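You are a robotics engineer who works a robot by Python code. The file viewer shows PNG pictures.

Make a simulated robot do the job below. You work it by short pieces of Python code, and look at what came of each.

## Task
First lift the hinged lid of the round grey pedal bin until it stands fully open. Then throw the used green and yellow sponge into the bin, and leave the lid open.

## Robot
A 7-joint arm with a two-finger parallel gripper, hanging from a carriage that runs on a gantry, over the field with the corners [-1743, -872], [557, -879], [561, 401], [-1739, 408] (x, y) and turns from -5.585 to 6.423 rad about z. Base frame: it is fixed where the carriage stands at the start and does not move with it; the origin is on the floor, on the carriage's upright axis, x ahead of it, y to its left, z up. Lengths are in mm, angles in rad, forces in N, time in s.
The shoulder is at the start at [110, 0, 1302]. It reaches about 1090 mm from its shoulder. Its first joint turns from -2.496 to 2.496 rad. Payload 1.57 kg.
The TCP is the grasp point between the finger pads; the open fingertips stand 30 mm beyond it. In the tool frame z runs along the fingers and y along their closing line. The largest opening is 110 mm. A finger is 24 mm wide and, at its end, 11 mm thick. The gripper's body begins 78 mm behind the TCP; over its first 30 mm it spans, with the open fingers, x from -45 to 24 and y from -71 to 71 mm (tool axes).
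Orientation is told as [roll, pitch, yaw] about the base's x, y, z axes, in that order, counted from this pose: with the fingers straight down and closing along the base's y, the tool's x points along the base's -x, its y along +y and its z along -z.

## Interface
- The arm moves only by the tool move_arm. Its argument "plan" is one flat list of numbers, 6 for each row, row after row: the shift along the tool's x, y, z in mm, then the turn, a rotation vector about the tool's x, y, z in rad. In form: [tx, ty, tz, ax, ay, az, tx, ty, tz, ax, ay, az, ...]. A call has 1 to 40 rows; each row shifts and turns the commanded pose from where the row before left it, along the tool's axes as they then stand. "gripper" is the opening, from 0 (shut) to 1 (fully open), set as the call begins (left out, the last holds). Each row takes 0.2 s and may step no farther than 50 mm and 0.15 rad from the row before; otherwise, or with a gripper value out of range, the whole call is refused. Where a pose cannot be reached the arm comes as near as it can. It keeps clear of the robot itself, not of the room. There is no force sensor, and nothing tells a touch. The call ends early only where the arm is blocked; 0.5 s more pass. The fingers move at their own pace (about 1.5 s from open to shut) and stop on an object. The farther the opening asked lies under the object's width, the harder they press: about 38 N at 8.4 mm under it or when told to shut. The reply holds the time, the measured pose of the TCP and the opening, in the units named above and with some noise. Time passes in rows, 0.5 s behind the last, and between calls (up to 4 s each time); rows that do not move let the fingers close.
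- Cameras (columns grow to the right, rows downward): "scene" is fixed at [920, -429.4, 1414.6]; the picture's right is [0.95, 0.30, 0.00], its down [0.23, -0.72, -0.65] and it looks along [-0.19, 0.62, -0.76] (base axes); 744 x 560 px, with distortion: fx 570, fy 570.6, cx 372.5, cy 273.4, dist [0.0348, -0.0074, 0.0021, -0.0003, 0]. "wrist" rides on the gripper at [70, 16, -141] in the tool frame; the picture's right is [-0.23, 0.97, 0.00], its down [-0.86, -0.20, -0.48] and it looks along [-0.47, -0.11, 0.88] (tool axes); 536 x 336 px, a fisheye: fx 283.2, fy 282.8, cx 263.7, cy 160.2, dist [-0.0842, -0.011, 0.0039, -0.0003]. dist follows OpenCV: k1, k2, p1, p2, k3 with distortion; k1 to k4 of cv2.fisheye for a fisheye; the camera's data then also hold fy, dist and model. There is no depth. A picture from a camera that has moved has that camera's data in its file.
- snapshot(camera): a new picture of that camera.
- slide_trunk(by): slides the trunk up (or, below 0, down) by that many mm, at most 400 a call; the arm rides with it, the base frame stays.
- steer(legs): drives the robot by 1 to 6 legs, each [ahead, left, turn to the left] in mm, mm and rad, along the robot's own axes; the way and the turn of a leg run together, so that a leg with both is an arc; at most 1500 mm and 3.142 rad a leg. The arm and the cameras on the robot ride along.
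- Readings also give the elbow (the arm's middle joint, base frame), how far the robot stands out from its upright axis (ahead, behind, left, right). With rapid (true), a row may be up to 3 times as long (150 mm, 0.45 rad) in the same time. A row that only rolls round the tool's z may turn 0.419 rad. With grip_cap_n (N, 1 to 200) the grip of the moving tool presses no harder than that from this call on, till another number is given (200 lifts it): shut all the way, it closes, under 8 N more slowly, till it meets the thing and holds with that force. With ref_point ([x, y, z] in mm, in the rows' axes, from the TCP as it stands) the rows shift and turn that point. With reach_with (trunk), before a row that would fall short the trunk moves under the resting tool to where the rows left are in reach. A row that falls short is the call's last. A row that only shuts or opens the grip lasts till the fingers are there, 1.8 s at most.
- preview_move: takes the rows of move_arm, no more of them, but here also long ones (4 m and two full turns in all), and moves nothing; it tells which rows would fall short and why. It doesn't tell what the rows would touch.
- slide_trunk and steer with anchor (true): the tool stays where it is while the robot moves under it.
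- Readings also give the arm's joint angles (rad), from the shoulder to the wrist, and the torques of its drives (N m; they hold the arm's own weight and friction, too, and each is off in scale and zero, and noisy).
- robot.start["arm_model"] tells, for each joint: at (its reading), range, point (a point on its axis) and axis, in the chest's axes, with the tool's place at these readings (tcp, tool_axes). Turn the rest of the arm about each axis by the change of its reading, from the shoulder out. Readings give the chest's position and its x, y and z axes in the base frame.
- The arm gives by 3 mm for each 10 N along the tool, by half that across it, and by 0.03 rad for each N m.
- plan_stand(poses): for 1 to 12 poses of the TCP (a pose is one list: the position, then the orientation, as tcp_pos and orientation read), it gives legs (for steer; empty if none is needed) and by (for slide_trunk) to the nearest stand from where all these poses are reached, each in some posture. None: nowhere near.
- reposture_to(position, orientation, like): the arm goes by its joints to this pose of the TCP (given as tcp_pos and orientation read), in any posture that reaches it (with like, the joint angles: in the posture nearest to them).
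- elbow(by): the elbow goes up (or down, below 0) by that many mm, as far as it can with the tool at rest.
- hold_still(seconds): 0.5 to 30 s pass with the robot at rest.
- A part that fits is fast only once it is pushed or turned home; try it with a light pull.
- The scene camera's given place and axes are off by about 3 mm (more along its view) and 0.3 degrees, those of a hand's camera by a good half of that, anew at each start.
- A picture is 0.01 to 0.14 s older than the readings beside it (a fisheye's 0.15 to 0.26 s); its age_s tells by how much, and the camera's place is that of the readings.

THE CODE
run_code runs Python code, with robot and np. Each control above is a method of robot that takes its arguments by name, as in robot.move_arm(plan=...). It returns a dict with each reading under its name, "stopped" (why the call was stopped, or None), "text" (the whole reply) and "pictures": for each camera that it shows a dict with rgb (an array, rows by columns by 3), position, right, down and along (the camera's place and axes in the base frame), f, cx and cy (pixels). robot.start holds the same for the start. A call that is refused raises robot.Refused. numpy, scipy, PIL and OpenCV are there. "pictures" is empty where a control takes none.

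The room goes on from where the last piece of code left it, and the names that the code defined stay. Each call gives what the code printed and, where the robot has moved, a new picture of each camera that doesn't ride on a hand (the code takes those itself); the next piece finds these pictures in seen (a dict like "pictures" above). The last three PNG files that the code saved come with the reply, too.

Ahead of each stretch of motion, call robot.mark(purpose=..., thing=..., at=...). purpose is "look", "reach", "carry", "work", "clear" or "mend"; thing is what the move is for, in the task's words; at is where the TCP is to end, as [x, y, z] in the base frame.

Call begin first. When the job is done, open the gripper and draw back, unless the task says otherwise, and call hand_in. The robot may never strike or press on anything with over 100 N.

Request:
begin()

```text
The code runs in /workdir/runs/start0.
t: 0.0
tcp_pos: [604.0, -250.7, 770.5]
orientation: [0.0, 0.0, -0.001]
width: 110.0
joint angles: [-0.187, 0.223, 0.614, 0.291, 0.988, -0.686, -0.244]
joint torques: [0.21, 13.6, 5.66, 1.34, 0.15, 0.09, -0.04]
elbow: [397.7, -196.2, 1008.3]
trunk travel left (down, up): [-155.0, 440.0]
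robot x, y, heading: [-1.8, -3.0, 0.004]
stands out: [666.0, 140.0, 116.0, 321.0]
chest position: [0.8, 0.6, 1216.1]
chest axes: [[1.0, 0.0, 0.0], [0.0, 1.0, 0.0], [0.0, 0.0, 1.0]]
at 0 s; pictures: scene
```

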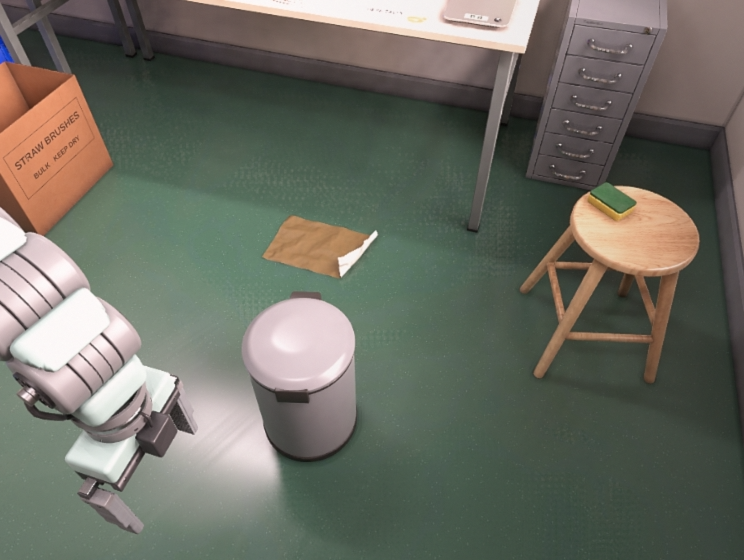

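```python
import json
from PIL import Image
print(robot.start.keys())
for k,v in robot.start.items():
    if k!='pictures': print(k, v)
sc = robot.start['pictures']['scene']
print({k:v for k,v in sc.items() if k!='rgb'})
im = Image.fromarray(sc['rgb'])
im.crop((200,260,400,480)).resize((1000,1100),Image.LANCZOS).save('bin.png')
im.crop((500,150,720,400)).resize((1100,1250),Image.LANCZOS).save('stool.png')
w = robot.snapshot(camera='wrist')
print(w.keys())
wp = w['pictures']['wrist']
print({k:v for k,v in wp.items() if k!='rgb'})
Image.fromarray(wp['rgb']).resize((1072,672),Image.LANCZOS).save('wrist.png')
```

```text
dict_keys(['stopped', 'text', 't', 'tcp_pos', 'orientation', 'width', 'joint angles', 'joint torques', 'elbow', 'trunk travel left (down, up)', 'robot x, y, heading', 'stands out', 'chest position', 'chest axes', 'pictures', 'arm_model'])
stopped None
text t: 0.0
tcp_pos: [604.0, -250.7, 770.5]
orientation: [0.0, 0.0, -0.001]
width: 110.0
joint angles: [-0.187, 0.223, 0.614, 0.291, 0.988, -0.686, -0.244]
joint torques: [0.21, 13.6, 5.66, 1.34, 0.15, 0.09, -0.04]
elbow: [397.7, -196.2, 1008.3]
trunk travel left (down, up): [-155.0, 440.0]
robot x, y, heading: [-1.8, -3.0, 0.004]
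stands out: [666.0, 140.0, 116.0, 321.0]
chest position: [0.8, 0.6, 1216.1]
chest axes: [[1.0, 0.0, 0.0], [0.0, 1.0, 0.0], [0.0, 0.0, 1.0]]
t 0.0
tcp_pos [604.0, -250.7, 770.5]
orientation [0.0, 0.0, -0.001]
width 110.0
joint angles [-0.187, 0.223, 0.614, 0.291, 0.988, -0.686, -0.244]
joint torques [0.21, 13.6, 5.66, 1.34, 0.15, 0.09, -0.04]
elbow [397.7, -196.2, 1008.3]
trunk travel left (down, up) [-155.0, 440.0]
robot x, y, heading [-1.8, -3.0, 0.004]
stands out [666.0, 140.0, 116.0, 321.0]
chest position [0.8, 0.6, 1216.1]
chest axes [[1.0, 0.0, 0.0], [0.0, 1.0, 0.0], [0.0, 0.0, 1.0]]
arm_model {'at': [-0.18692, 0.22393, 0.61401, 0.29217, 0.98838, -0.68661, -0.24382], 'range': [[-2.46091, 2.46091], [-0.41888, 0.64577], [-0.62832, 0.62832], [-0.29671, 0.64577], [-2.86234, 2.86234], [-0.68068, 0.68068], [-3.00197, 3.00197]], 'point': [[110.0, 0.0, 85.0], [151.9, 7.9, -122.2], [231.3, -15.3, -214.9], [397.0, -198.2, -208.4], [452.8, -212.1, -177.8], [605.5, -250.1, -213.2], [605.5, -250.1, -273.2]], 'axis': [[0.0, 0.0, -1.0], [0.5574, -2.9478, 0.0], [-1.538, -0.2908, -1.245], [-2.0547, -1.7565, 2.9484], [0.8566, -0.2131, 0.47], [-0.7241, -2.9113, -0.0001], [0.0001, 0.0, -1.0]], 'slides': [False, False, False, False, False, False, False], 'tcp': [605.5, -250.1, -446.2], 'tool_axes': [[-1.0, 0.0, -0.0001], [0.0, 1.0, 0.0], [0.0001, 0.0, -1.0]]}
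{'position': array([ 920. , -429.4, 1414.6]), 'right': array([0.9541, 0.2995, 0.    ]), 'down': array([ 0.2275, -0.7247, -0.6504]), 'along': array([-0.1948,  0.6206, -0.7596]), 'f': 570.0, 'cx': 372.5, 'cy': 273.4, 'fy': 570.6, 'dist': array([ 0.0348, -0.0074,  0.0021, -0.0003,  0.    ]), 'model': 'radial', 'age_s': 0.124}
dict_keys(['stopped', 'text', 'taken', 'pictures'])
{'position': array([ 534.5, -234. ,  911.8]), 'right': array([0.2265, 0.9741, 0.    ]), 'down': array([ 0.8549, -0.1988,  0.4792]), 'along': array([ 0.4667, -0.1084, -0.8777]), 'f': 283.2, 'cx': 263.7, 'cy': 160.2, 'fy': 282.8, 'dist': array([-0.0842, -0.011 ,  0.0039, -0.0003]), 'model': 'fisheye', 'age_s': 0.214}
at 0 s; pictures: bin.png, stool.png, wrist.png
```

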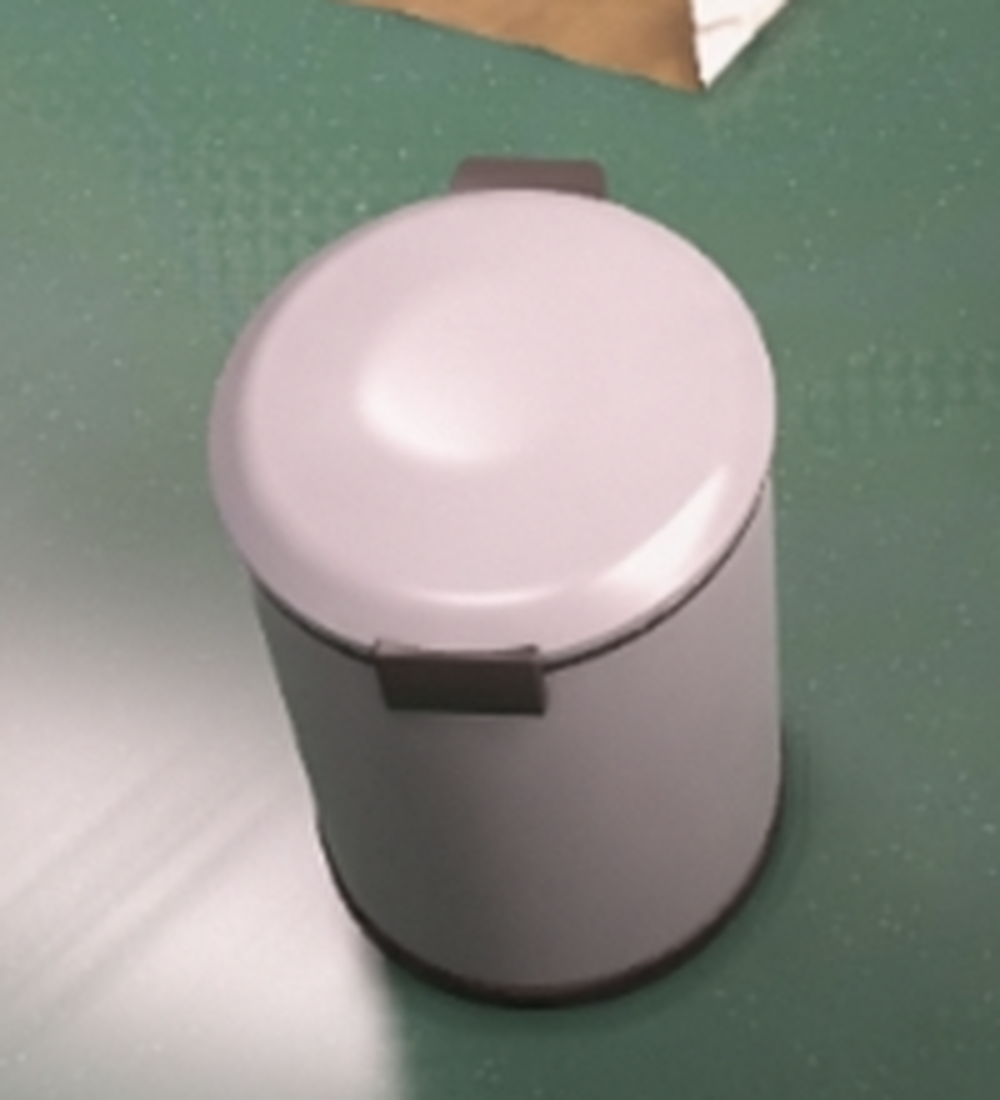

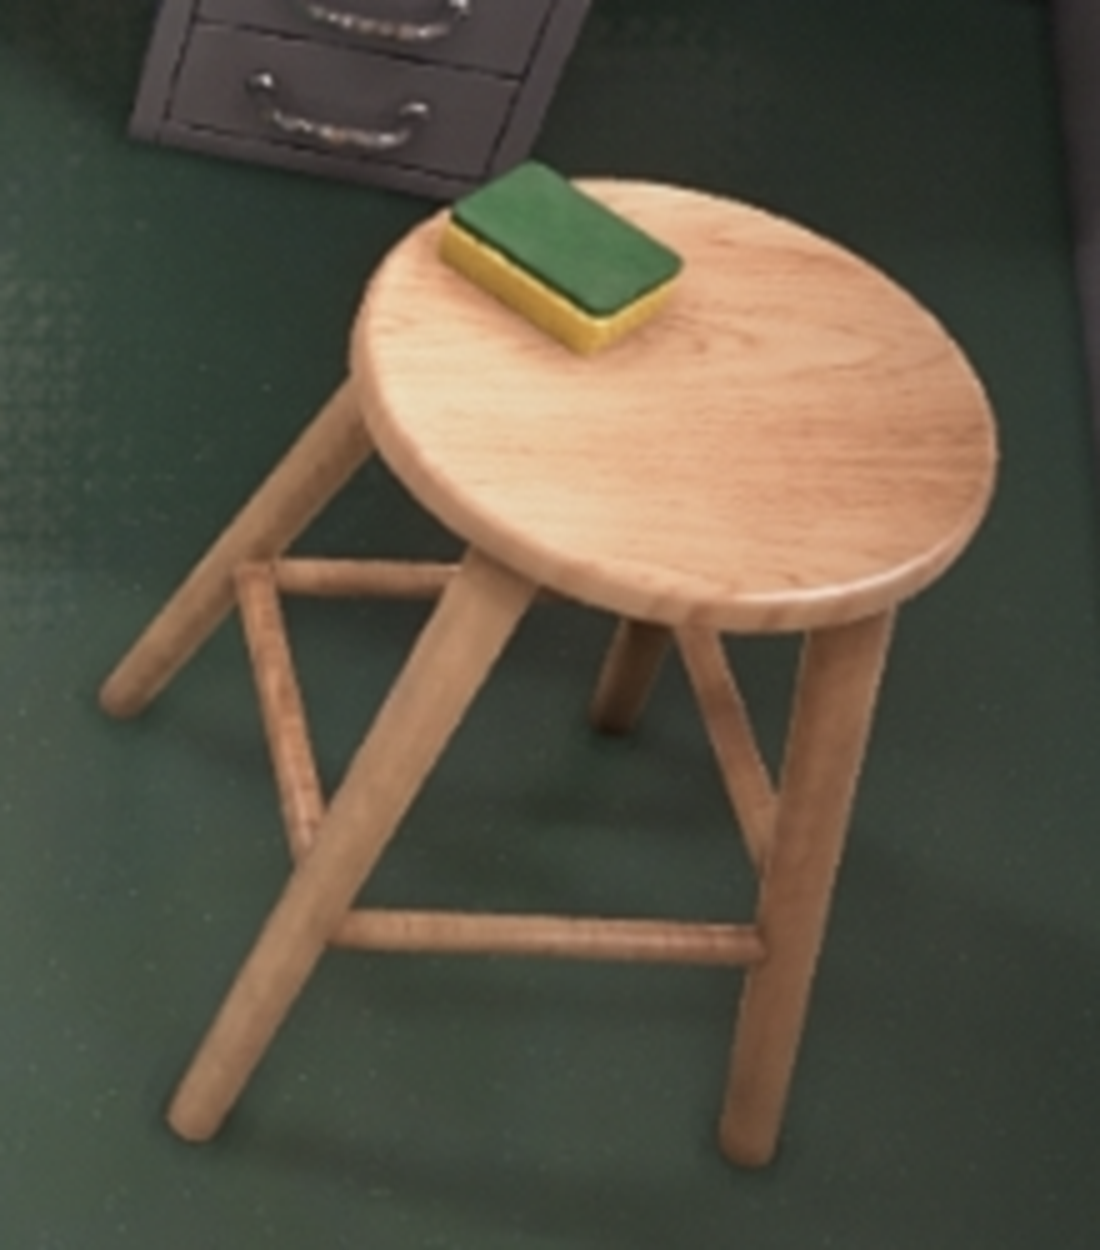

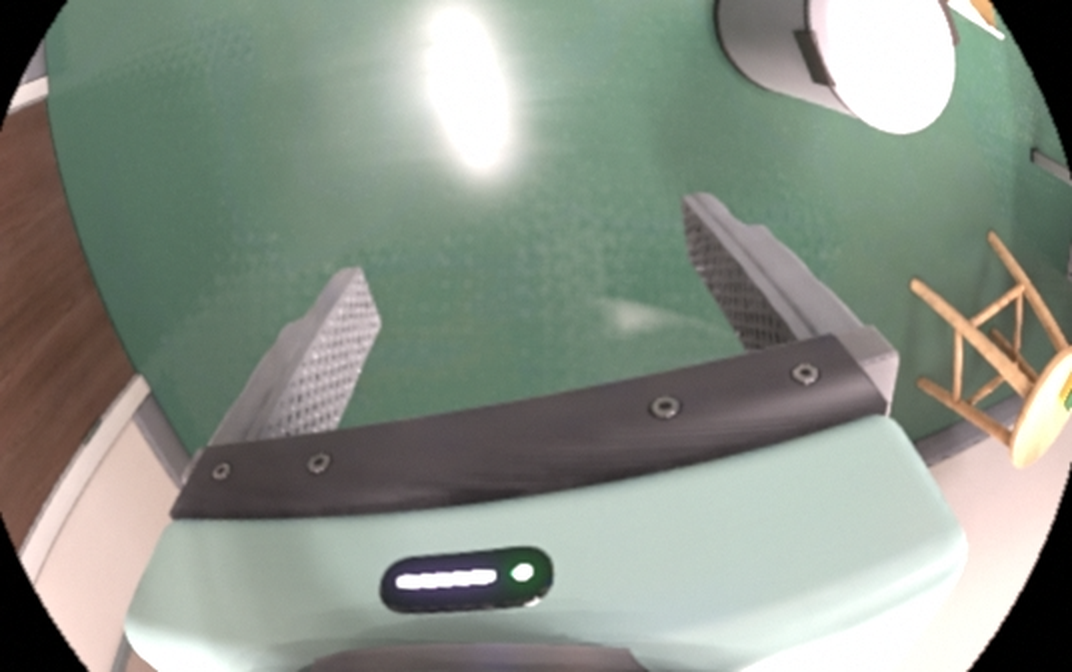

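```python
import cv2
from scipy.spatial.transform import Rotation as Rot
from scipy.optimize import least_squares
def Kof(p): return np.array([[p['f'],0,p['cx']],[0,p.get('fy',p['f']),p['cy']],[0,0,1.]])
def Rof(p): return np.array([p['right'],p['down'],p['along']],float)
def ray(p,uv):
    uv=np.array(uv,float).reshape(-1,1,2)
    if p['model']=='fisheye': n=cv2.fisheye.undistortPoints(uv,Kof(p),np.array(p['dist'],float))
    else: n=cv2.undistortPoints(uv,Kof(p),np.array(p['dist'],float))
    n=n.reshape(-1,2); d=np.c_[n,np.ones(len(n))]@Rof(p)
    d/=np.linalg.norm(d,axis=1)[:,None]
    return d[0] if len(d)==1 else d
def proj(p,X):
    X=np.array(X,float).reshape(-1,3); c=(X-p['position'])@Rof(p).T
    if p['model']=='fisheye':
        r=np.hypot(c[:,0],c[:,1]); th=np.arctan2(r,c[:,2]); k=p['dist']
        td=th*(1+k[0]*th**2+k[1]*th**4+k[2]*th**6+k[3]*th**8)
        uv=np.c_[p['f']*td*c[:,0]/r+p['cx'],p['fy']*td*c[:,1]/r+p['cy']]
    else:
        uv=cv2.projectPoints(c,np.zeros(3),np.zeros(3),Kof(p),np.array(p['dist'],float))[0].reshape(-1,2)
    return uv[0] if len(uv)==1 else uv
def onz(p,uv,z):
    d=ray(p,uv); o=np.array(p['position'],float)
    if d.ndim==1: return o+d*(z-o[2])/d[2]
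    return o+d*((z-o[2])/d[:,2])[:,None]
def tri(obs):
    A=np.zeros((3,3));b=np.zeros(3)
    for p,uv in obs:
        d=ray(p,uv);M=np.eye(3)-np.outer(d,d);A+=M;b+=M@p['position']
    X=np.linalg.solve(A,b)
    return X,[np.round(proj(p,X)-uv,1) for p,uv in obs]
def zoom(p,box,s,name,pts=None,gamma=1.0,grid=True):
    from PIL import ImageDraw
    a=p['rgb']
    if gamma!=1: a=(255*(a/255.)**gamma).astype(np.uint8)
    im=Image.fromarray(a).crop(box).resize(((box[2]-box[0])*s,(box[3]-box[1])*s),Image.BICUBIC)
    d=ImageDraw.Draw(im)
    if grid:
        for u in range((box[0]//10+1)*10,box[2],10):
            x=(u-box[0]+.5)*s; d.line([x,0,x,8],fill=(255,255,0)); d.text((x+2,8),str(u),fill=(255,255,0))
        for v in range((box[1]//10+1)*10,box[3],10):
            y=(v-box[1]+.5)*s; d.line([0,y,8,y],fill=(255,255,0)); d.text((10,y-4),str(v),fill=(255,255,0))
    if pts is not None:
        for u,v in np.array(pts).reshape(-1,2):
            x=(u-box[0]+.5)*s;y=(v-box[1]+.5)*s; d.ellipse([x-1.5,y-1.5,x+1.5,y+1.5],fill=(255,0,0))
    im.save(name)
# average several stills to cut the grain
def avgshot(cam,n=4):
    ps=[robot.snapshot(camera=cam)['pictures'][cam] for _ in range(n)]
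    p=dict(ps[-1]); p['rgb']=np.mean([q['rgb'] for q in ps],0).round().astype(np.uint8)
    p['position']=np.mean([q['position'] for q in ps],0)
    return p
S0=avgshot('scene'); W0=avgshot('wrist')
zoom(S0,(235,280,365,410),8,'a.png',gamma=0.8)
zoom(W0,(350,0,510,80),8,'b.png',gamma=0.8)
zoom(S0,(250,385,370,470),9,'c.png',gamma=0.6)
```

```text
at 0 s; pictures: a.png, b.png, c.png
```

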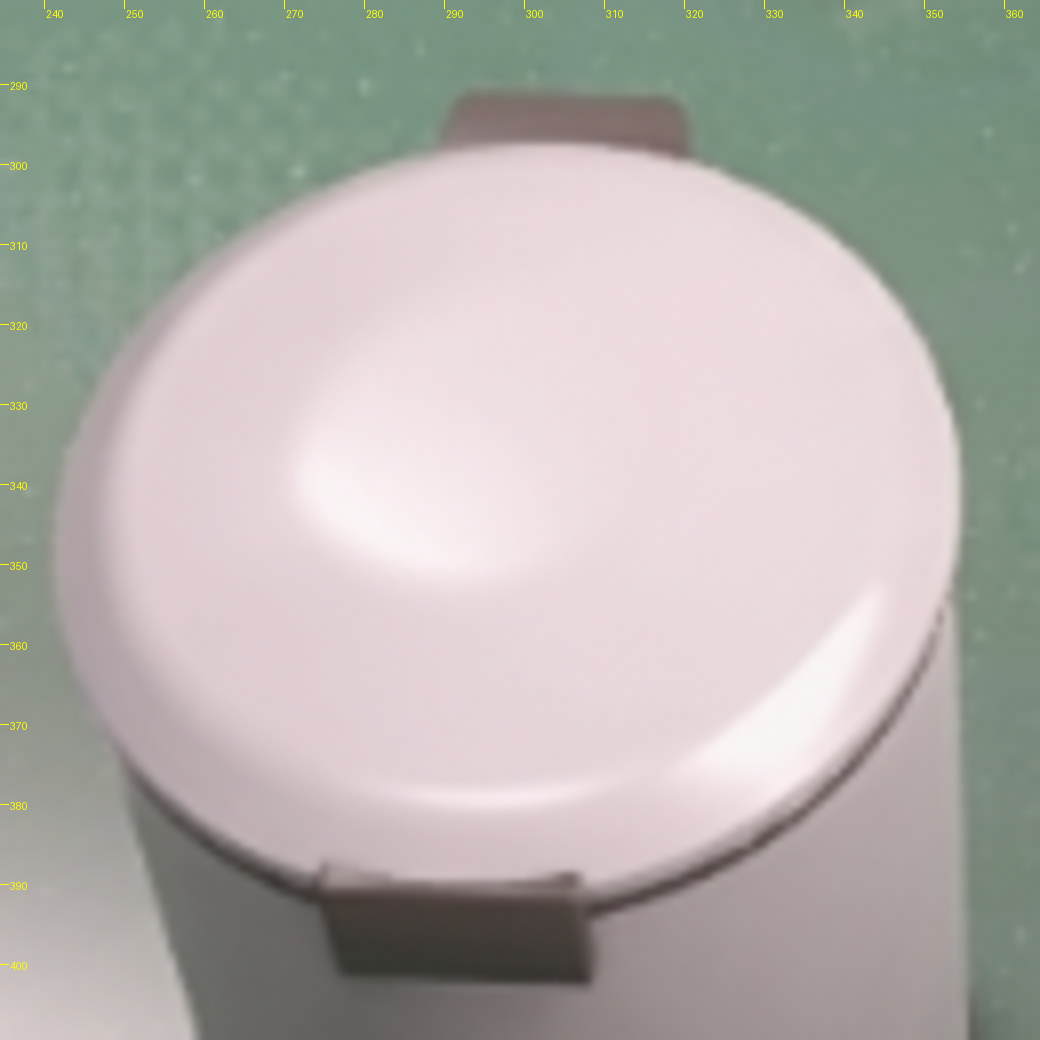

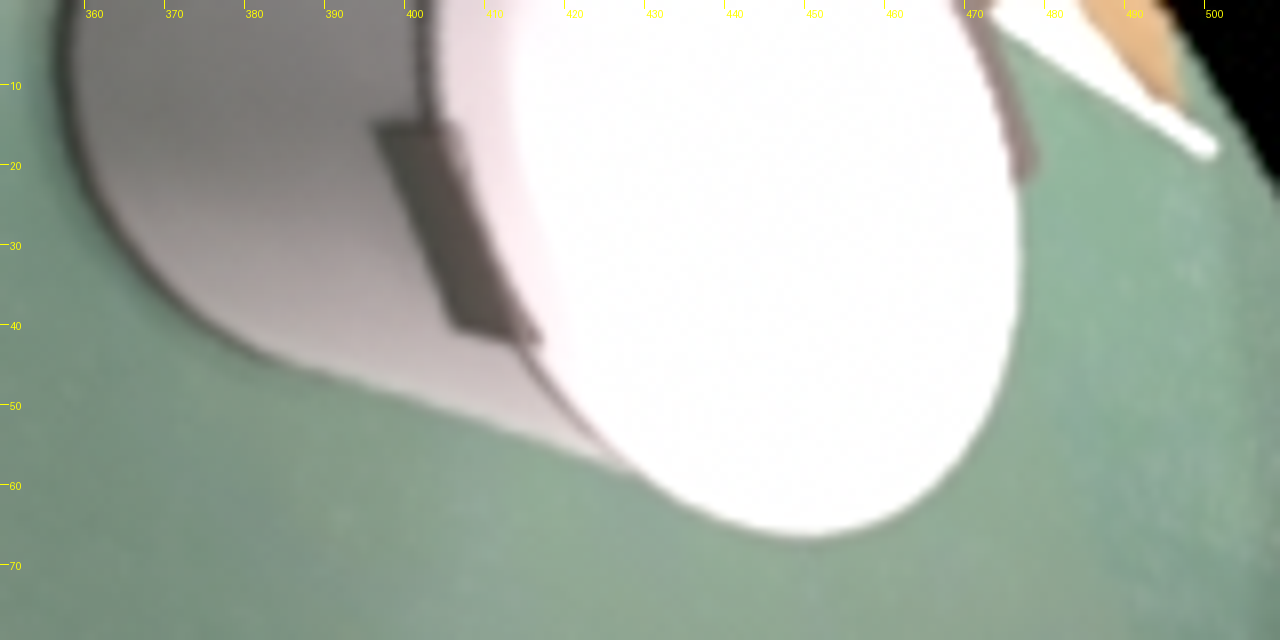

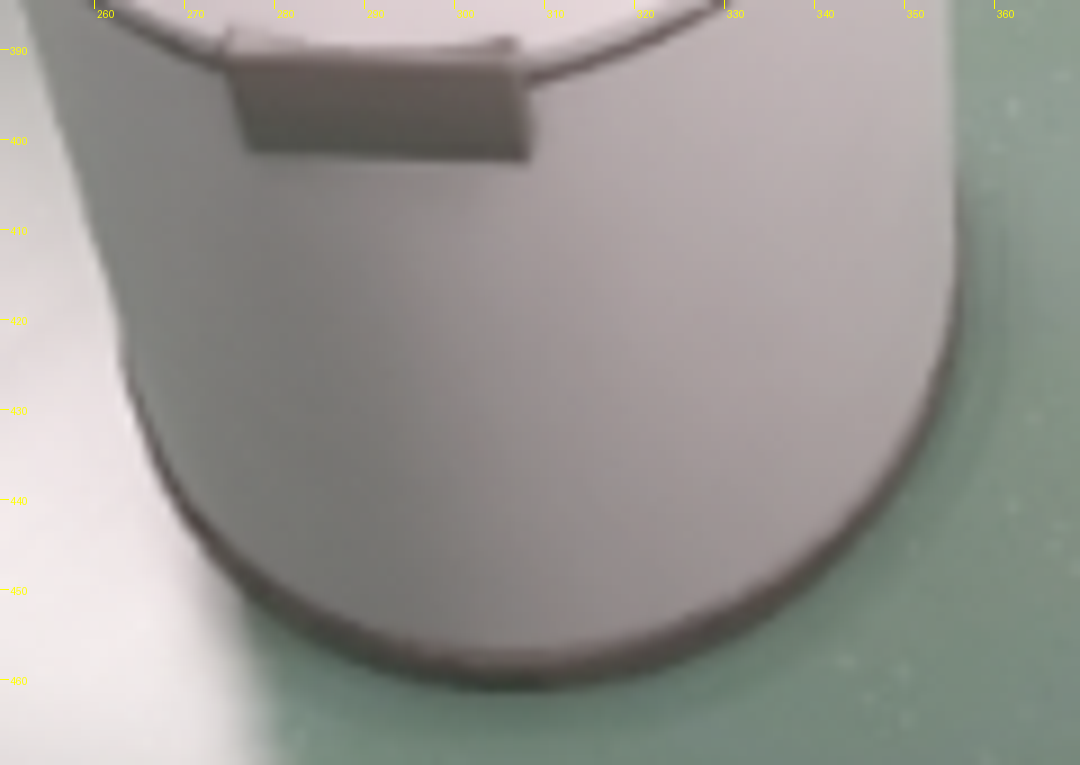

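```python
np.set_printoptions(precision=2,suppress=True,linewidth=150)
print('hinge bl',tri([(S0,(276.8,401.3)),(W0,(395.8,14.7))]))
print('hinge br',tri([(S0,(308.3,402.4)),(W0,(406,40.3))]))
print('hinge tr',tri([(S0,(306.8,388.6)),(W0,(417.3,42.3))]))
print('hinge tl',tri([(S0,(275,387.3)),(W0,(406.8,14.5))]))
print('tab r',tri([(S0,(319.3,292.2)),(W0,(479.3,19.3))]))
# base circle on floor
bS=[(263.2,427),(267,437),(273,446),(280,452.5),(290,458),(300,460.8),(308,461.2),(320,459.8),(330,456),(340,449.5),(348,441),(353,432),(356,420)]
P=onz(S0,bS,0)
def fitc(P):
    r=least_squares(lambda x:np.hypot(P[:,0]-x[0],P[:,1]-x[1])-x[2],[P[:,0].mean(),P[:,1].mean(),100]);return r.x,np.abs(r.fun).max()
print('base S',fitc(P))
bW=[(356.3,3),(356.5,12),(358.5,21),(362,29),(368,36.5),(376,42),(383,45)]
print('base W',fitc(onz(W0,bW,0)))
lS=[(241.3,348),(243,335),(250,321.5),(260,312),(272,304.3),(285,299.3),(325,300.5),(338,307.5),(348,318.5),(353.5,331),(354.7,342),(352.5,354),(348,365),(340,376),(330,384),(318,389.5),(268,388),(258,382.5),(250,374),(244,362)]
lW=[(404,5),(418,46),(424,54),(431,60),(440,64.8),(450,66.6),(460,64.5),(468,58.5),(474,49),(477,36),(476.5,24),(473,12)]
for z in (280,290,300,310,320,330):
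    print(z,fitc(onz(S0,lS,z)),fitc(onz(W0,lW,z)))
```

```text
hinge bl (array([552.87,  65.44, 321.18]), [array([ 0.1, -0.4]), array([-0.3,  0. ])])
hinge br (array([616.86,  83.29, 319.14]), [array([ 0. , -0.2]), array([-0.1,  0. ])])
hinge tr (array([615.83,  88.35, 367.41]), [array([0., 0.]), array([ 0.1, -0. ])])
hinge tl (array([551.11,  73.39, 364.5 ]), [array([ 0. , -0.1]), array([-0.,  0.])])
tab r (array([547.58, 337.35, 361.52]), [array([0. , 0.1]), array([ 0.1, -0. ])])
base S (array([548.65, 197.36, 124.51]), np.float64(1.984430119515224))
base W (array([560.84, 194.12, 119.05]), np.float64(1.1453530853132747))
280 (array([525.6 , 240.96, 135.18]), np.float64(2.803090552113673)) (array([559.68, 257.96, 142.24]), np.float64(2.955080844662973))
290 (array([529.08, 235.05, 133.99]), np.float64(2.778385012183236)) (array([559.28, 250.17, 139.99]), np.float64(2.908308436897215))
300 (array([532.55, 229.15, 132.79]), np.float64(2.753679474846507)) (array([558.88, 242.39, 137.74]), np.float64(2.8615360238800065))
310 (array([536.03, 223.24, 131.6 ]), np.float64(2.7289739328086284)) (array([558.48, 234.6 , 135.49]), np.float64(2.814763616935437))
320 (array([539.5 , 217.33, 130.41]), np.float64(2.7042683934589604)) (array([558.08, 226.81, 133.24]), np.float64(2.767991207397273))
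330 (array([542.98, 211.42, 129.22]), np.float64(2.679562855777533)) (array([557.68, 219.03, 130.99]), np.float64(2.721218794908964))
at 0 s; pictures: none, as the robot has not moved
```

```python
for z in (345,350,355,360,365,370):
    print(z,fitc(onz(S0,lS,z)),fitc(onz(W0,lW,z)))
for z in (355,360,365,370):
    print(z,'tab',onz(S0,[(289.5,297.5),(292,291),(319,291.8),(320.6,299)],z).round(0).tolist())
    print(z,'hinge',onz(S0,[(275,387.3),(274.5,390.3),(307.3,391.3),(306.8,388.6)],z).round(0).tolist())
zoom(S0,(560,170,710,290),8,'a.png')
zoom(W0,(445,105,536,245),8,'b.png',gamma=0.8)
zoom(S0,(580,175,645,230),16,'c.png')
```

```text
345 (array([548.19, 202.56, 127.43]), np.float64(2.6425045445205484)) (array([557.09, 207.35, 127.61]), np.float64(2.6510601815548682))
350 (array([549.93, 199.6 , 126.84]), np.float64(2.6301517729777686)) (array([556.89, 203.45, 126.48]), np.float64(2.627673977563731))
355 (array([551.67, 196.65, 126.24]), np.float64(2.617799006143045)) (array([556.69, 199.56, 125.36]), np.float64(2.60428777280751))
360 (array([553.41, 193.7 , 125.65]), np.float64(2.605446234956574)) (array([556.49, 195.67, 124.23]), np.float64(2.580901567728432))
365 (array([555.15, 190.74, 125.05]), np.float64(2.5930934652517124)) (array([556.29, 191.77, 123.11]), np.float64(2.5575153636377905))
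370 (array([556.88, 187.79, 124.45]), np.float64(2.5807406963070036)) (array([556.09, 187.88, 121.98]), np.float64(2.5341291565075323))
355 tab [[484.0, 306.0, 355.0], [482.0, 326.0, 355.0], [544.0, 343.0, 355.0], [555.0, 324.0, 355.0]]
355 hinge [[548.0, 78.0, 355.0], [550.0, 71.0, 355.0], [616.0, 89.0, 355.0], [612.0, 95.0, 355.0]]
360 tab [[486.0, 303.0, 360.0], [484.0, 323.0, 360.0], [546.0, 340.0, 360.0], [557.0, 321.0, 360.0]]
360 hinge [[550.0, 75.0, 360.0], [551.0, 69.0, 360.0], [617.0, 87.0, 360.0], [614.0, 92.0, 360.0]]
365 tab [[488.0, 299.0, 365.0], [486.0, 319.0, 365.0], [548.0, 336.0, 365.0], [559.0, 317.0, 365.0]]
365 hinge [[551.0, 73.0, 365.0], [553.0, 66.0, 365.0], [618.0, 84.0, 365.0], [615.0, 90.0, 365.0]]
370 tab [[490.0, 296.0, 370.0], [488.0, 316.0, 370.0], [549.0, 332.0, 370.0], [561.0, 313.0, 370.0]]
370 hinge [[553.0, 71.0, 370.0], [555.0, 64.0, 370.0], [620.0, 82.0, 370.0], [617.0, 87.0, 370.0]]
at 0 s; pictures: a.png, b.png, c.png
```

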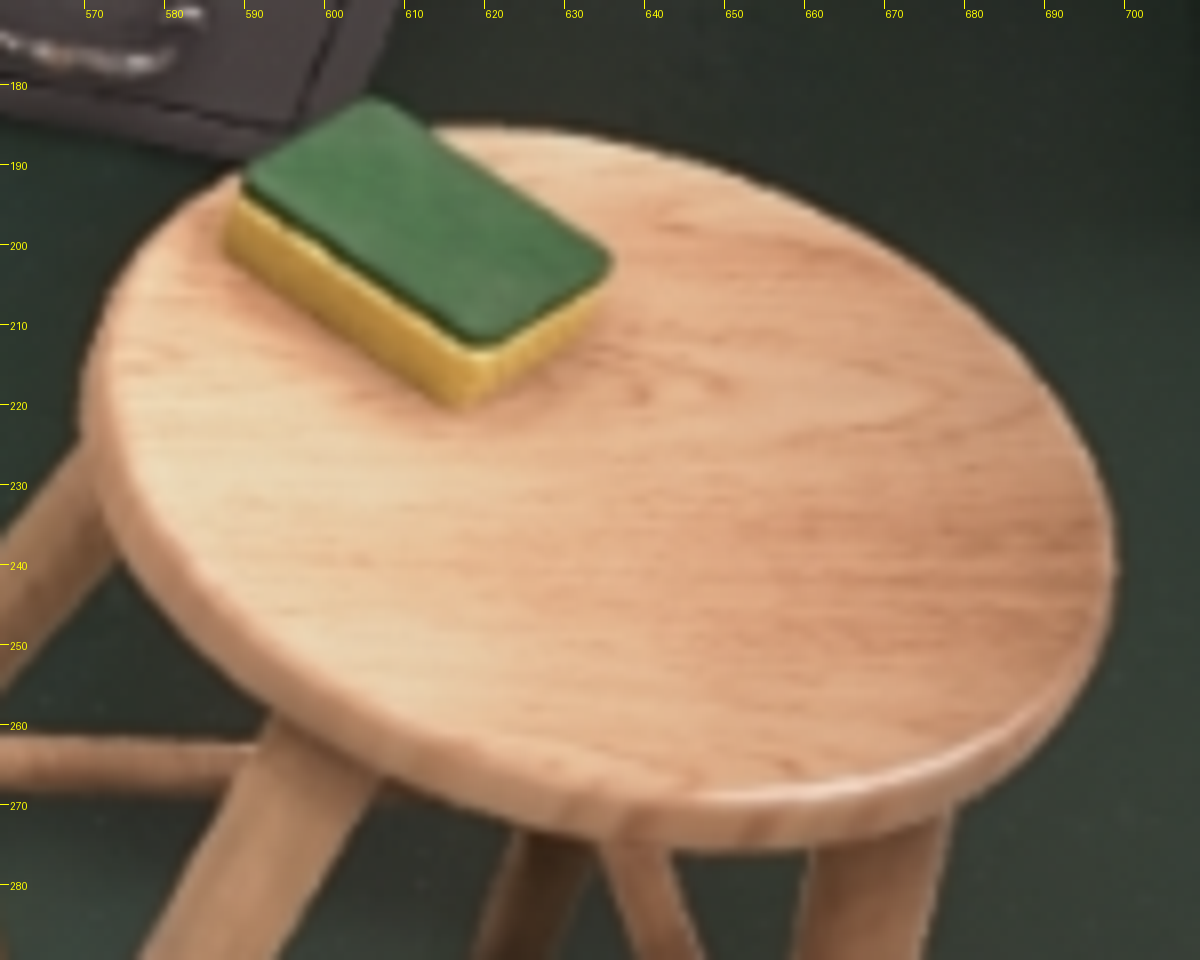

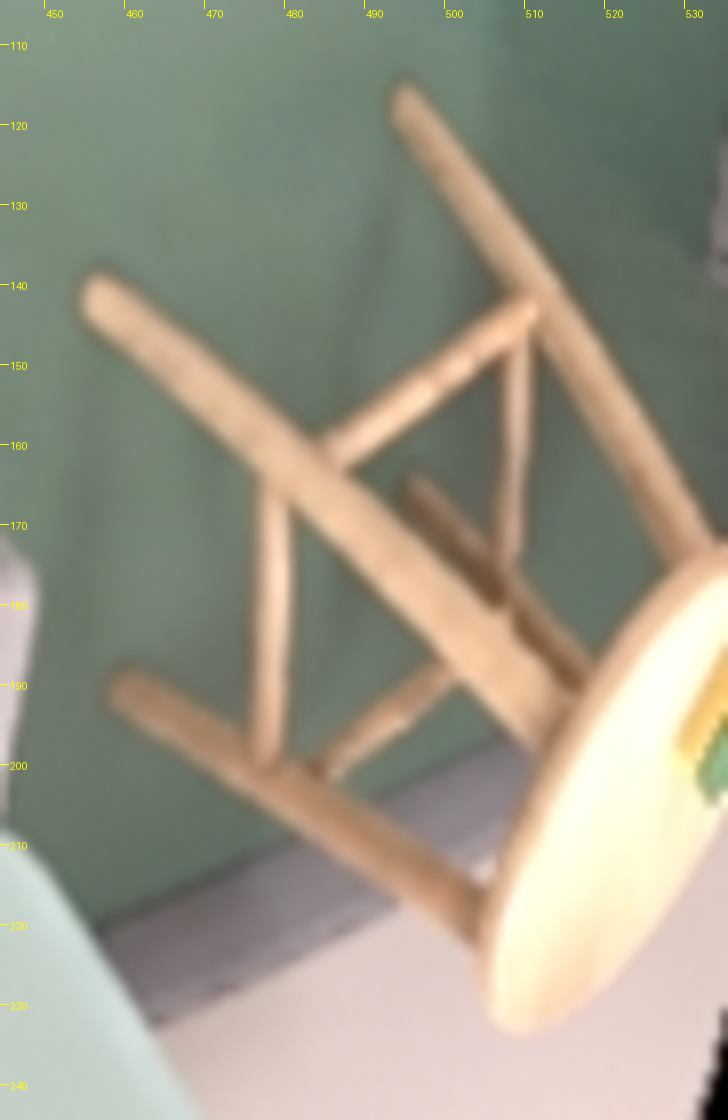

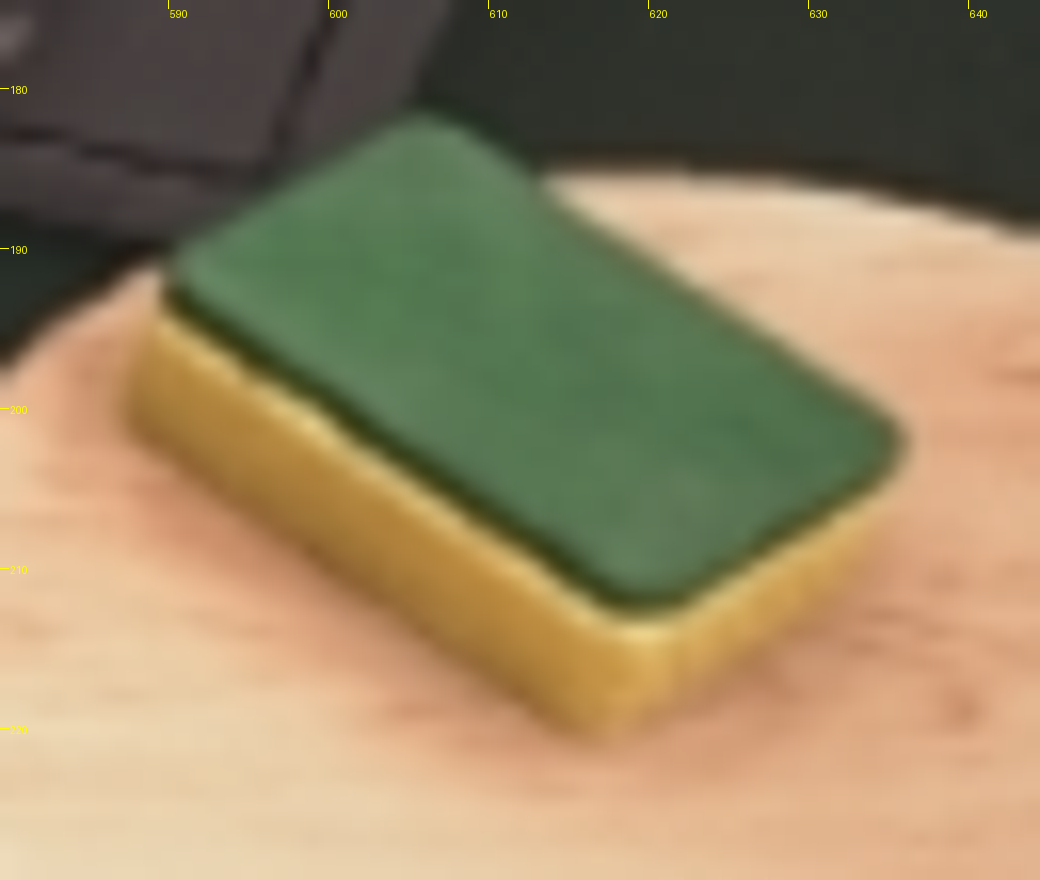

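```python
print('sponge low corner',tri([(S0,(616.5,220.7)),(W0,(529.3,199))]))
print('sponge top corner',tri([(S0,(619.5,211.5)),(W0,(533,204))]))
feet=onz(S0,[(524,290),(539,375),(649.5,380),(622.5,294)],0);print(feet,feet.mean(0))
print(onz(W0,[(495,117),(457,142),(460.5,191),(497,166)],0))
seat=[(620,185.3),(640,187.5),(660,194),(680,207),(692,221),(698,238),(695,252),(685,262),(670,267.5),(650,269.3),(630,267),(610,260),(590,247),(577,232),(572,217),(575,203),(585,193.5)]
for z in (430,445,460,475,490): print(z,fitc(onz(S0,seat,z)))
for z in (470,485,500,515): 
    c=onz(S0,[(588.3,190.8),(606,180.5),(637.8,201.8),(619.5,213)],z);print(z,c.round(0).tolist(),c.mean(0),np.linalg.norm(c-np.roll(c,1,0),axis=1))
print('table leg',onz(S0,(472,230),0),'cab',onz(S0,[(526,177),(590,190)],0),'box',onz(S0,[(112,166),(45,235)],0),'wall',onz(S0,[(710,150),(744,330),(400,97)],0))
for z in (700,740,780): print('table corner',onz(S0,[(525,48),(300,10)],z))
```

```text
sponge low corner (array([1178.6 ,  683.29,  461.83]), [array([-0.3, -0.9]), array([-0.3,  0.1])])
sponge top corner (array([1173.3 ,  673.44,  500.18]), [array([-0.4, -1.3]), array([-0.5,  0.2])])
[[1037.71  804.76    0.  ]
 [1118.84  507.63    0.  ]
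 [1413.2   585.49    0.  ]
 [1334.22  881.77    0.  ]] [1225.99  694.91    0.  ]
[[1040.82  813.09    0.  ]
 [1124.83  517.71    0.  ]
 [1425.45  600.34    0.  ]
 [1348.9   908.35   -0.  ]]
430 (array([1228.  ,  716.74,  145.78]), np.float64(2.3742517594191668))
445 (array([1223.31,  699.28,  143.56]), np.float64(2.338080951821553))
460 (array([1218.61,  681.82,  141.34]), np.float64(2.301910146179978))
475 (array([1213.92,  664.36,  139.11]), np.float64(2.265739339950727))
490 (array([1209.23,  646.9 ,  136.89]), np.float64(2.229568533846674))
470 [[1107.0, 760.0, 470.0], [1147.0, 813.0, 470.0], [1223.0, 754.0, 470.0], [1183.0, 700.0, 470.0]] [1165.09  756.84  470.  ] [96.39 66.24 96.72 67.46]
485 [[1104.0, 741.0, 485.0], [1143.0, 793.0, 485.0], [1219.0, 735.0, 485.0], [1179.0, 682.0, 485.0]] [1161.19  738.    485.  ] [94.86 65.19 95.18 66.39]
500 [[1101.0, 722.0, 500.0], [1140.0, 774.0, 500.0], [1214.0, 717.0, 500.0], [1175.0, 664.0, 500.0]] [1157.3   719.16  500.  ] [93.33 64.13 93.65 65.32]
515 [[1098.0, 703.0, 515.0], [1136.0, 754.0, 515.0], [1209.0, 698.0, 515.0], [1170.0, 646.0, 515.0]] [1153.41  700.33  515.  ] [91.8  63.08 92.11 64.24]
table leg [ 828.99 1020.76    0.  ] cab [[ 970.34 1362.81    0.  ]
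 [1206.06 1358.2    -0.  ]] box [[-566.5   946.96    0.  ]
 [-566.86  556.91    0.  ]] wall [[1639.1  1741.87    0.  ]
 [1678.27  848.09    0.  ]
 [ 365.42 1744.58    0.  ]]
table corner [[876.91 968.13 700.  ]
 [268.69 990.87 700.  ]]
table corner [[879.32 889.9  740.  ]
 [305.15 911.37 740.  ]]
table corner [[881.74 811.67 780.  ]
 [341.6  831.87 780.  ]]
at 0 s; pictures: none, as the robot has not moved
```

```python
AM=robot.start['arm_model']
q0=np.array(AM['at']);AX=np.array(AM['axis']);PT=np.array(AM['point']);RG=np.array(AM['range'])
print(np.linalg.norm(AX,axis=1))
T0=np.array(AM['tcp']);R0=np.array(AM['tool_axes']).T
def fk(q,full=False):
    R=np.eye(3);t=np.zeros(3);pts=[]
    for i in range(7):
        pts.append(R@PT[i]+t)
        Ri=Rot.from_rotvec(AX[i]*(q[i]-q0[i])).as_matrix()
        t=t+R@(PT[i]-Ri@PT[i]);R=R@Ri
    if full: return R@T0+t,R@R0,np.array(pts)
    return R@T0+t,R@R0
RD=np.diag([-1.,1,-1])
def o2R(o): return Rot.from_euler('xyz',o).as_matrix()@RD
def R2o(R): return Rot.from_matrix(R@RD.T).as_euler('xyz')
print(fk(np.zeros(7),True))
# bin frame
Cb=np.array([555.,193,0]); ang=np.radians(105.2)
F=np.array([np.cos(ang),np.sin(ang),0]); Z=np.array([0,0,1.]); A=np.cross(F,Z)  # opening turn is about +A
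H=Cb-123*F+360*Z
print(F,A,H)
def lidR(th): return Rot.from_rotvec(A*th).as_matrix()
def handR(pitch,s):
    # fingers point at the hinge (-F), pitched down by pitch; tool x = s*A
    z=-F*np.cos(pitch)-Z*np.sin(pitch); x=s*A; return np.c_[x,np.cross(z,x),z]
for s in (1,-1):
  for p0 in (0,20,35):
    poses=[]
    for th in (0,35,70,105):
        p=H+lidR(np.radians(th))@(F*280)
        poses.append(list(p)+list(R2o(handR(np.radians(p0+th*(105-p0)/105),s))))
    r=robot.plan_stand(poses=poses);print(s,p0,r['text'])
    poses+= [[1162,742,480,0,0,np.radians(-38)],[555,200,450,0,0,0]]
    r=robot.plan_stand(poses=poses);print('   all',r['text'])
```

```text
[1. 3. 2. 4. 1. 3. 1.]
(array([ 152.35,  -37.63, -884.54]), array([[-1.,  0.,  0.],
       [ 0.,  1., -0.],
       [-0., -0., -1.]]), array([[ 110.  ,    0.  ,   85.  ],
       [ 152.64,   -0.02, -122.2 ],
       [ 152.63,  -37.57, -240.63],
       [ 257.54,  -37.58, -464.12],
       [ 257.53,  -37.59, -529.26],
       [ 152.35,  -37.61, -651.54],
       [ 152.35,  -37.62, -711.54]]))
[-0.26  0.97  0.  ] [ 0.97  0.26 -0.  ] [587.25  74.3  360.  ]
1 0 legs: None
by: None
   all legs: None
by: None
1 20 legs: [[150.0, 375.0, 0.0]]
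by: -100.0
   all legs: None
by: None
1 35 legs: [[150.0, 375.0, 0.0]]
by: -100.0
   all legs: None
by: None
-1 0 legs: None
by: None
   all legs: None
by: None
-1 20 legs: [[150.0, 375.0, 0.0]]
by: -100.0
   all legs: None
by: None
-1 35 legs: [[150.0, 375.0, 0.0]]
by: -100.0
   all legs: None
by: None
at 0 s; pictures: scene
```

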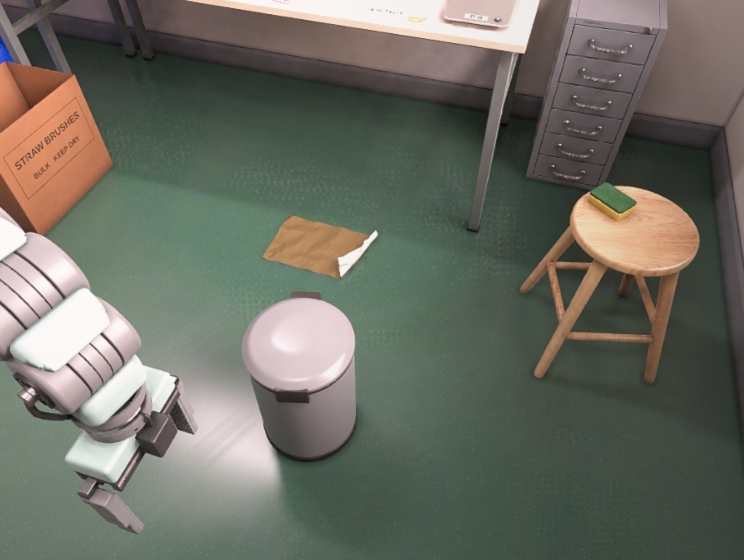

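```python
GR=np.linalg.norm(AX,axis=1); MID=RG.mean(1); HALF=(RG[:,1]-RG[:,0])/2
def chest(st): return np.array([st[0],st[1],1216.1+st[3]]),Rot.from_euler('z',st[2]).as_matrix()
def ik(p,R,st,qs,wm=3.):
    c,Rc=chest(st); pl=Rc.T@(np.array(p)-c); Rl=Rc.T@R
    def f(q):
        t,Rq=fk(q); u=(q-MID)/HALF
        return np.r_[t-pl,300*Rot.from_matrix(Rq@Rl.T).as_rotvec(),wm*0.3*u**3,wm*0.3*(q-qs)*GR]
    r=least_squares(f,np.clip(qs,RG[:,0]+1e-3,RG[:,1]-1e-3),bounds=(RG[:,0],RG[:,1]),max_nfev=40)
    return r.x,np.linalg.norm(r.fun[:6])
def interp(p0,Ra,p1,Rb,n):
    rv=Rot.from_matrix(Ra.T@Rb).as_rotvec()
    return [(np.array(p0)+(np.array(p1)-p0)*k/n,Ra@Rot.from_rotvec(rv*k/n).as_matrix()) for k in range(1,n+1)]
def follow(path,st,qs):
    out=[];errs=[]
    for p,R in path:
        qs,e=ik(p,R,st,qs);out.append(qs);errs.append(e)
    return np.array(out),np.array(errs)
def arcpath(p0=25,pe=95):
    return [(H+lidR(np.radians(th))@(F*280),handR(np.radians(p0+th*(pe-p0)/105),-1)) for th in range(0,106,15)]
import time
for st in [(150,375,0,-100),(150,375,0,-155),(200,395,0,-155),(100,395,0,-155),(250,395,0,-155),(300,395,0,-155),(200,300,0,-155),(350,395,0,-155)]:
    c,Rc=chest(st); t,R=fk(q0); ps=c+Rc@t; Rs=Rc@R
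    pre=H+F*340+Z*40
    path=interp(ps,Rs,pre+Z*100,handR(np.radians(40),-1),5)+[(pre,handR(np.radians(25),-1))]+arcpath()
    Q,e=follow(path,st,q0)
    print(st,'err',e.max().round(1),'use',np.abs((Q-MID)/HALF).max(0),'q hook',Q[6],'q end',Q[-1])
```

```text
(150, 375, 0, -100) err 73.3 use [0.8  0.52 1.   1.   0.58 1.   0.58] q hook [-1.38 -0.    0.11  0.2  -0.31 -0.59  1.1 ] q end [ 1.36  0.23 -0.53  0.27 -0.77 -0.68 -1.12]
(150, 375, 0, -155) err 121.2 use [0.87 0.59 1.   1.   0.58 1.   0.56] q hook [-2.13 -0.18  0.45  0.28  1.01 -0.64  1.41] q end [ 0.33  0.18  0.63  0.37  1.3  -0.68 -0.65]
(200, 395, 0, -155) err 307.8 use [1.   1.   1.   1.   0.5  1.   0.98] q hook [-2.2  -0.21  0.43  0.33  1.14 -0.64  1.66] q end [-0.98 -0.42  0.63  0.02 -0.27  0.48  2.01]
(100, 395, 0, -155) err 102.2 use [0.8  0.56 1.   1.   0.51 1.   0.47] q hook [-1.96 -0.15  0.43  0.24  0.76 -0.62  1.19] q end [ 0.05  0.29  0.59  0.2   0.75 -0.68 -1.06]
(250, 395, 0, -155) err 294.8 use [1.   1.   1.   1.   0.56 1.   0.97] q hook [-2.3  -0.21  0.4   0.36  1.21 -0.65  1.84] q end [ 0.67  0.16  0.63  0.46  1.5  -0.68 -0.58]
(300, 395, 0, -155) err 285.4 use [1.   1.   1.   1.   0.61 1.   0.98] q hook [-2.39 -0.2   0.37  0.38  1.26 -0.66  2.  ] q end [-0.96 -0.4   0.54 -0.04 -0.31  0.55  1.76]
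(200, 300, 0, -155) err 149.1 use [1.   0.54 1.   1.   0.66 1.   0.63] q hook [-2.34 -0.13  0.45  0.21  1.06 -0.65  1.37] q end [ 0.55  0.16  0.63  0.52  1.66 -0.68 -0.17]
(350, 395, 0, -155) err 320.2 use [1.   1.   1.   1.   0.66 1.   1.  ] q hook [-2.46 -0.18  0.33  0.38  1.27 -0.66  2.13] q end [-0.02 -0.42  0.63  0.65 -0.26 -0.48  1.04]
at 0 s; pictures: none, as the robot has not moved
```

```python
UA=AX/GR[:,None]
def rod(u,a):
    K=np.array([[0,-u[2],u[1]],[u[2],0,-u[0]],[-u[1],u[0],0]]);return np.eye(3)+np.sin(a)*K+(1-np.cos(a))*K@K
def fkJ(q):
    R=np.eye(3);t=np.zeros(3);P=np.zeros((7,3));Wv=np.zeros((7,3))
    for i in range(7):
        P[i]=R@PT[i]+t;Wv[i]=R@AX[i]
        Ri=rod(UA[i],GR[i]*(q[i]-q0[i]));t=t+R@(PT[i]-Ri@PT[i]);R=R@Ri
    p=R@T0+t
    return p,R@R0,np.r_[np.cross(Wv,p-P).T,300*Wv.T],P
def rv_(M): return cv2.Rodrigues(M)[0].ravel()
def ik(p,R,st,q,it=12,k=0.05):
    c,Rc=chest(st); pl=Rc.T@(np.array(p)-c); Rl=Rc.T@R; q=q.copy()
    for n in range(it):
        t,Rq,J,P=fkJ(q); e=np.r_[pl-t,300*rv_(Rl@Rq.T)]
        u=(q-MID)/HALF; w=np.clip(1-np.abs(u)**8,0.02,1)**.5/GR
        Jw=J*w; Ji=Jw.T@np.linalg.inv(Jw@Jw.T+100*np.eye(6))
        g=-k*u**5*(n<it-3)
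        d=Ji@e+(np.eye(7)-Ji@Jw)@g
        m=np.abs(d).max(); d*=min(1,0.3/max(m,1e-9))
        q=np.clip(q+w*d,RG[:,0],RG[:,1])
    t,Rq,J,P=fkJ(q)
    return q,np.linalg.norm(np.r_[pl-t,300*rv_(Rl@Rq.T)])
def trial(st,p0,pe,s=-1):
    c,Rc=chest(st); t,R=fk(q0); ps=c+Rc@t; Rs=Rc@R
    pre=H+F*340+Z*30
    arc=[(H+lidR(np.radians(th))@(F*277),handR(np.radians(p0+th*(pe-p0)/105),s)) for th in range(0,106,15)]
    path=interp(ps,Rs,pre+Z*100,handR(np.radians(p0+10),s),5)+[(pre,handR(np.radians(p0),s))]+arc
    Q,e=follow(path,st,q0)
    return Q,e
t0=time.time();res=[]
for x in (-50,50,150,250,400,550):
  for y in (200,390):
    for h in (0,-0.8,-1.57):
      for tr in (-150,-75):
        st=(x,y,h,tr);Q,e=trial(st,35,80)
        res.append((e[6:].max(),np.abs((Q[6:]-MID)/HALF).max(),st,np.abs((Q[6:]-MID)/HALF).max(0)))
print(time.time()-t0)
for r in sorted(res,key=lambda r:(r[0]>3,r[1],r[0]))[:20]: print(r)
```

```text
3.339228630065918
(np.float64(2.879904665023041), np.float64(0.8401834748750926), (50, 390, -0.8, -150), array([0.81, 0.78, 0.71, 0.84, 0.24, 0.82, 0.27]))
(np.float64(134.53966414955772), np.float64(0.776628888885254), (-50, 390, -0.8, -75), array([0.7 , 0.55, 0.45, 0.48, 0.16, 0.78, 0.27]))
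(np.float64(94.98919526564217), np.float64(0.7994214441998628), (-50, 390, 0, -75), array([0.35, 0.58, 0.48, 0.58, 0.19, 0.8 , 0.28]))
(np.float64(28.785568543139643), np.float64(0.8106942333367578), (-50, 390, 0, -150), array([0.38, 0.71, 0.6 , 0.67, 0.21, 0.81, 0.28]))
(np.float64(78.52476861412318), np.float64(0.8327694777888901), (-50, 390, -0.8, -150), array([0.71, 0.68, 0.53, 0.57, 0.19, 0.83, 0.24]))
(np.float64(34.68116418984348), np.float64(0.8333191893904802), (50, 390, 0, -75), array([0.47, 0.65, 0.62, 0.83, 0.26, 0.73, 0.3 ]))
(np.float64(188.526182928077), np.float64(0.8536956289250504), (-50, 200, -0.8, -75), array([0.78, 0.56, 0.41, 0.41, 0.15, 0.85, 0.3 ]))
(np.float64(92.27935385382041), np.float64(0.9759495869465716), (50, 200, 0, -75), array([0.5 , 0.09, 0.84, 0.75, 0.53, 0.98, 0.35]))
(np.float64(70.50865664089045), np.float64(0.9761042835985976), (50, 390, -0.8, -75), array([0.75, 0.23, 0.71, 0.75, 0.44, 0.98, 0.35]))
(np.float64(24.02110979393345), np.float64(0.9780479774410071), (150, 390, -0.8, -75), array([0.83, 0.29, 0.82, 0.98, 0.52, 0.98, 0.5 ]))
(np.float64(123.75500258496052), np.float64(0.9795668302228441), (-50, 200, 0, -75), array([0.42, 0.29, 0.65, 0.51, 0.41, 0.98, 0.26]))
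(np.float64(100.32670089263438), np.float64(0.9796382344332891), (-50, 200, 0, -150), array([0.41, 0.36, 0.86, 0.48, 0.51, 0.98, 0.25]))
(np.float64(136.0034429831163), np.float64(0.9846794799390177), (-50, 200, -0.8, -150), array([0.79, 0.43, 0.8 , 0.24, 0.42, 0.98, 0.26]))
(np.float64(47.669112576614054), np.float64(0.9860029383308571), (150, 200, -0.8, -150), array([0.88, 0.82, 0.81, 0.99, 0.2 , 0.92, 0.45]))
(np.float64(114.54236041033715), np.float64(0.9875216927324139), (-50, 390, -1.57, -150), array([0.99, 0.56, 0.23, 0.29, 0.18, 0.93, 0.19]))
(np.float64(87.25406275658202), np.float64(0.9906134379925011), (50, 200, -0.8, -150), array([0.81, 0.73, 0.98, 0.59, 0.43, 0.99, 0.3 ]))
(np.float64(224.08454342669572), np.float64(0.9910764265531475), (550, 390, -0.8, -75), array([0.51, 0.99, 0.65, 0.94, 0.96, 0.75, 0.69]))
(np.float64(33.513375192300124), np.float64(0.9917730996501695), (50, 200, 0, -150), array([0.49, 0.14, 0.97, 0.77, 0.63, 0.99, 0.38]))
(np.float64(84.78026059384219), np.float64(0.9953937814624906), (150, 200, -0.8, -75), array([0.89, 0.11, 0.92, 0.87, 0.61, 1.  , 0.41]))
(np.float64(161.2862451612871), np.float64(0.9956163618140536), (-50, 390, -1.57, -75), array([1.  , 0.44, 0.19, 0.14, 0.17, 0.84, 0.18]))
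at 0 s; pictures: none, as the robot has not moved
```

```python
def rows_from(p,R,path):
    rows=[]
    for p1,R1 in path:
        rows+=list(R.T@(np.array(p1)-p))+list(Rot.from_matrix(R.T@R1).as_rotvec()); p,R=np.array(p1),R1
    return [float(v) for v in rows]
def mkpath(st,p0,pe,s=-1):
    c,Rc=chest(st); t,R=fk(q0); ps=c+Rc@t; Rs=Rc@R
    pre=H+F*340+Z*30
    arc=[(H+lidR(np.radians(th))@(F*277),handR(np.radians(p0+th*(pe-p0)/105),s)) for th in range(0,106,15)]
    return ps,Rs,interp(ps,Rs,pre+Z*100,handR(np.radians(p0+10),s),5)+[(pre,handR(np.radians(p0),s))]+arc
for st in [(50,390,-0.8,-150),(50,390,0,-150),(150,375,0,-100)]:
    ps,Rs,path=mkpath(st,35,80)
    t0=time.time();r=robot.preview_move(plan=rows_from(ps,Rs,path));print(st,time.time()-t0,r.keys());print(r['text'])
```

```text
(50, 390, -0.8, -150) 0.3508915901184082 dict_keys(['stopped', 'text', 'would fall short', 'pictures'])
would fall short: row 2, 3, 4, 5, 6, 7, 8, 9, 10, 11, 12, 13 (row 2: joint 3, 4, 6 at its end (1 is at the shoulder); short by 22.0 mm and 0.052 rad; another posture of the arm reaches the last pose; with reach_with the robot looks for a place from which the rows are in reach)
(50, 390, 0, -150) 0.2265489101409912 dict_keys(['stopped', 'text', 'would fall short', 'pictures'])
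would fall short: row 3, 4, 5, 6, 9, 10, 11, 12 (row 3: joint 3, 6 at its end (1 is at the shoulder); short by 42.0 mm and 0.105 rad; another posture of the arm reaches the last pose; with reach_with the robot looks for a place from which the rows are in reach)
(150, 375, 0, -100) 0.28012728691101074 dict_keys(['stopped', 'text', 'would fall short', 'pictures'])
would fall short: row 3, 4, 5, 6, 9, 10, 11, 12, 13, 14 (row 3: joint 3, 6 at its end (1 is at the shoulder); short by 30.0 mm and 0.07 rad; another posture of the arm reaches the last pose; with reach_with the robot looks for a place from which the rows are in reach)
at 0 s; pictures: scene
```

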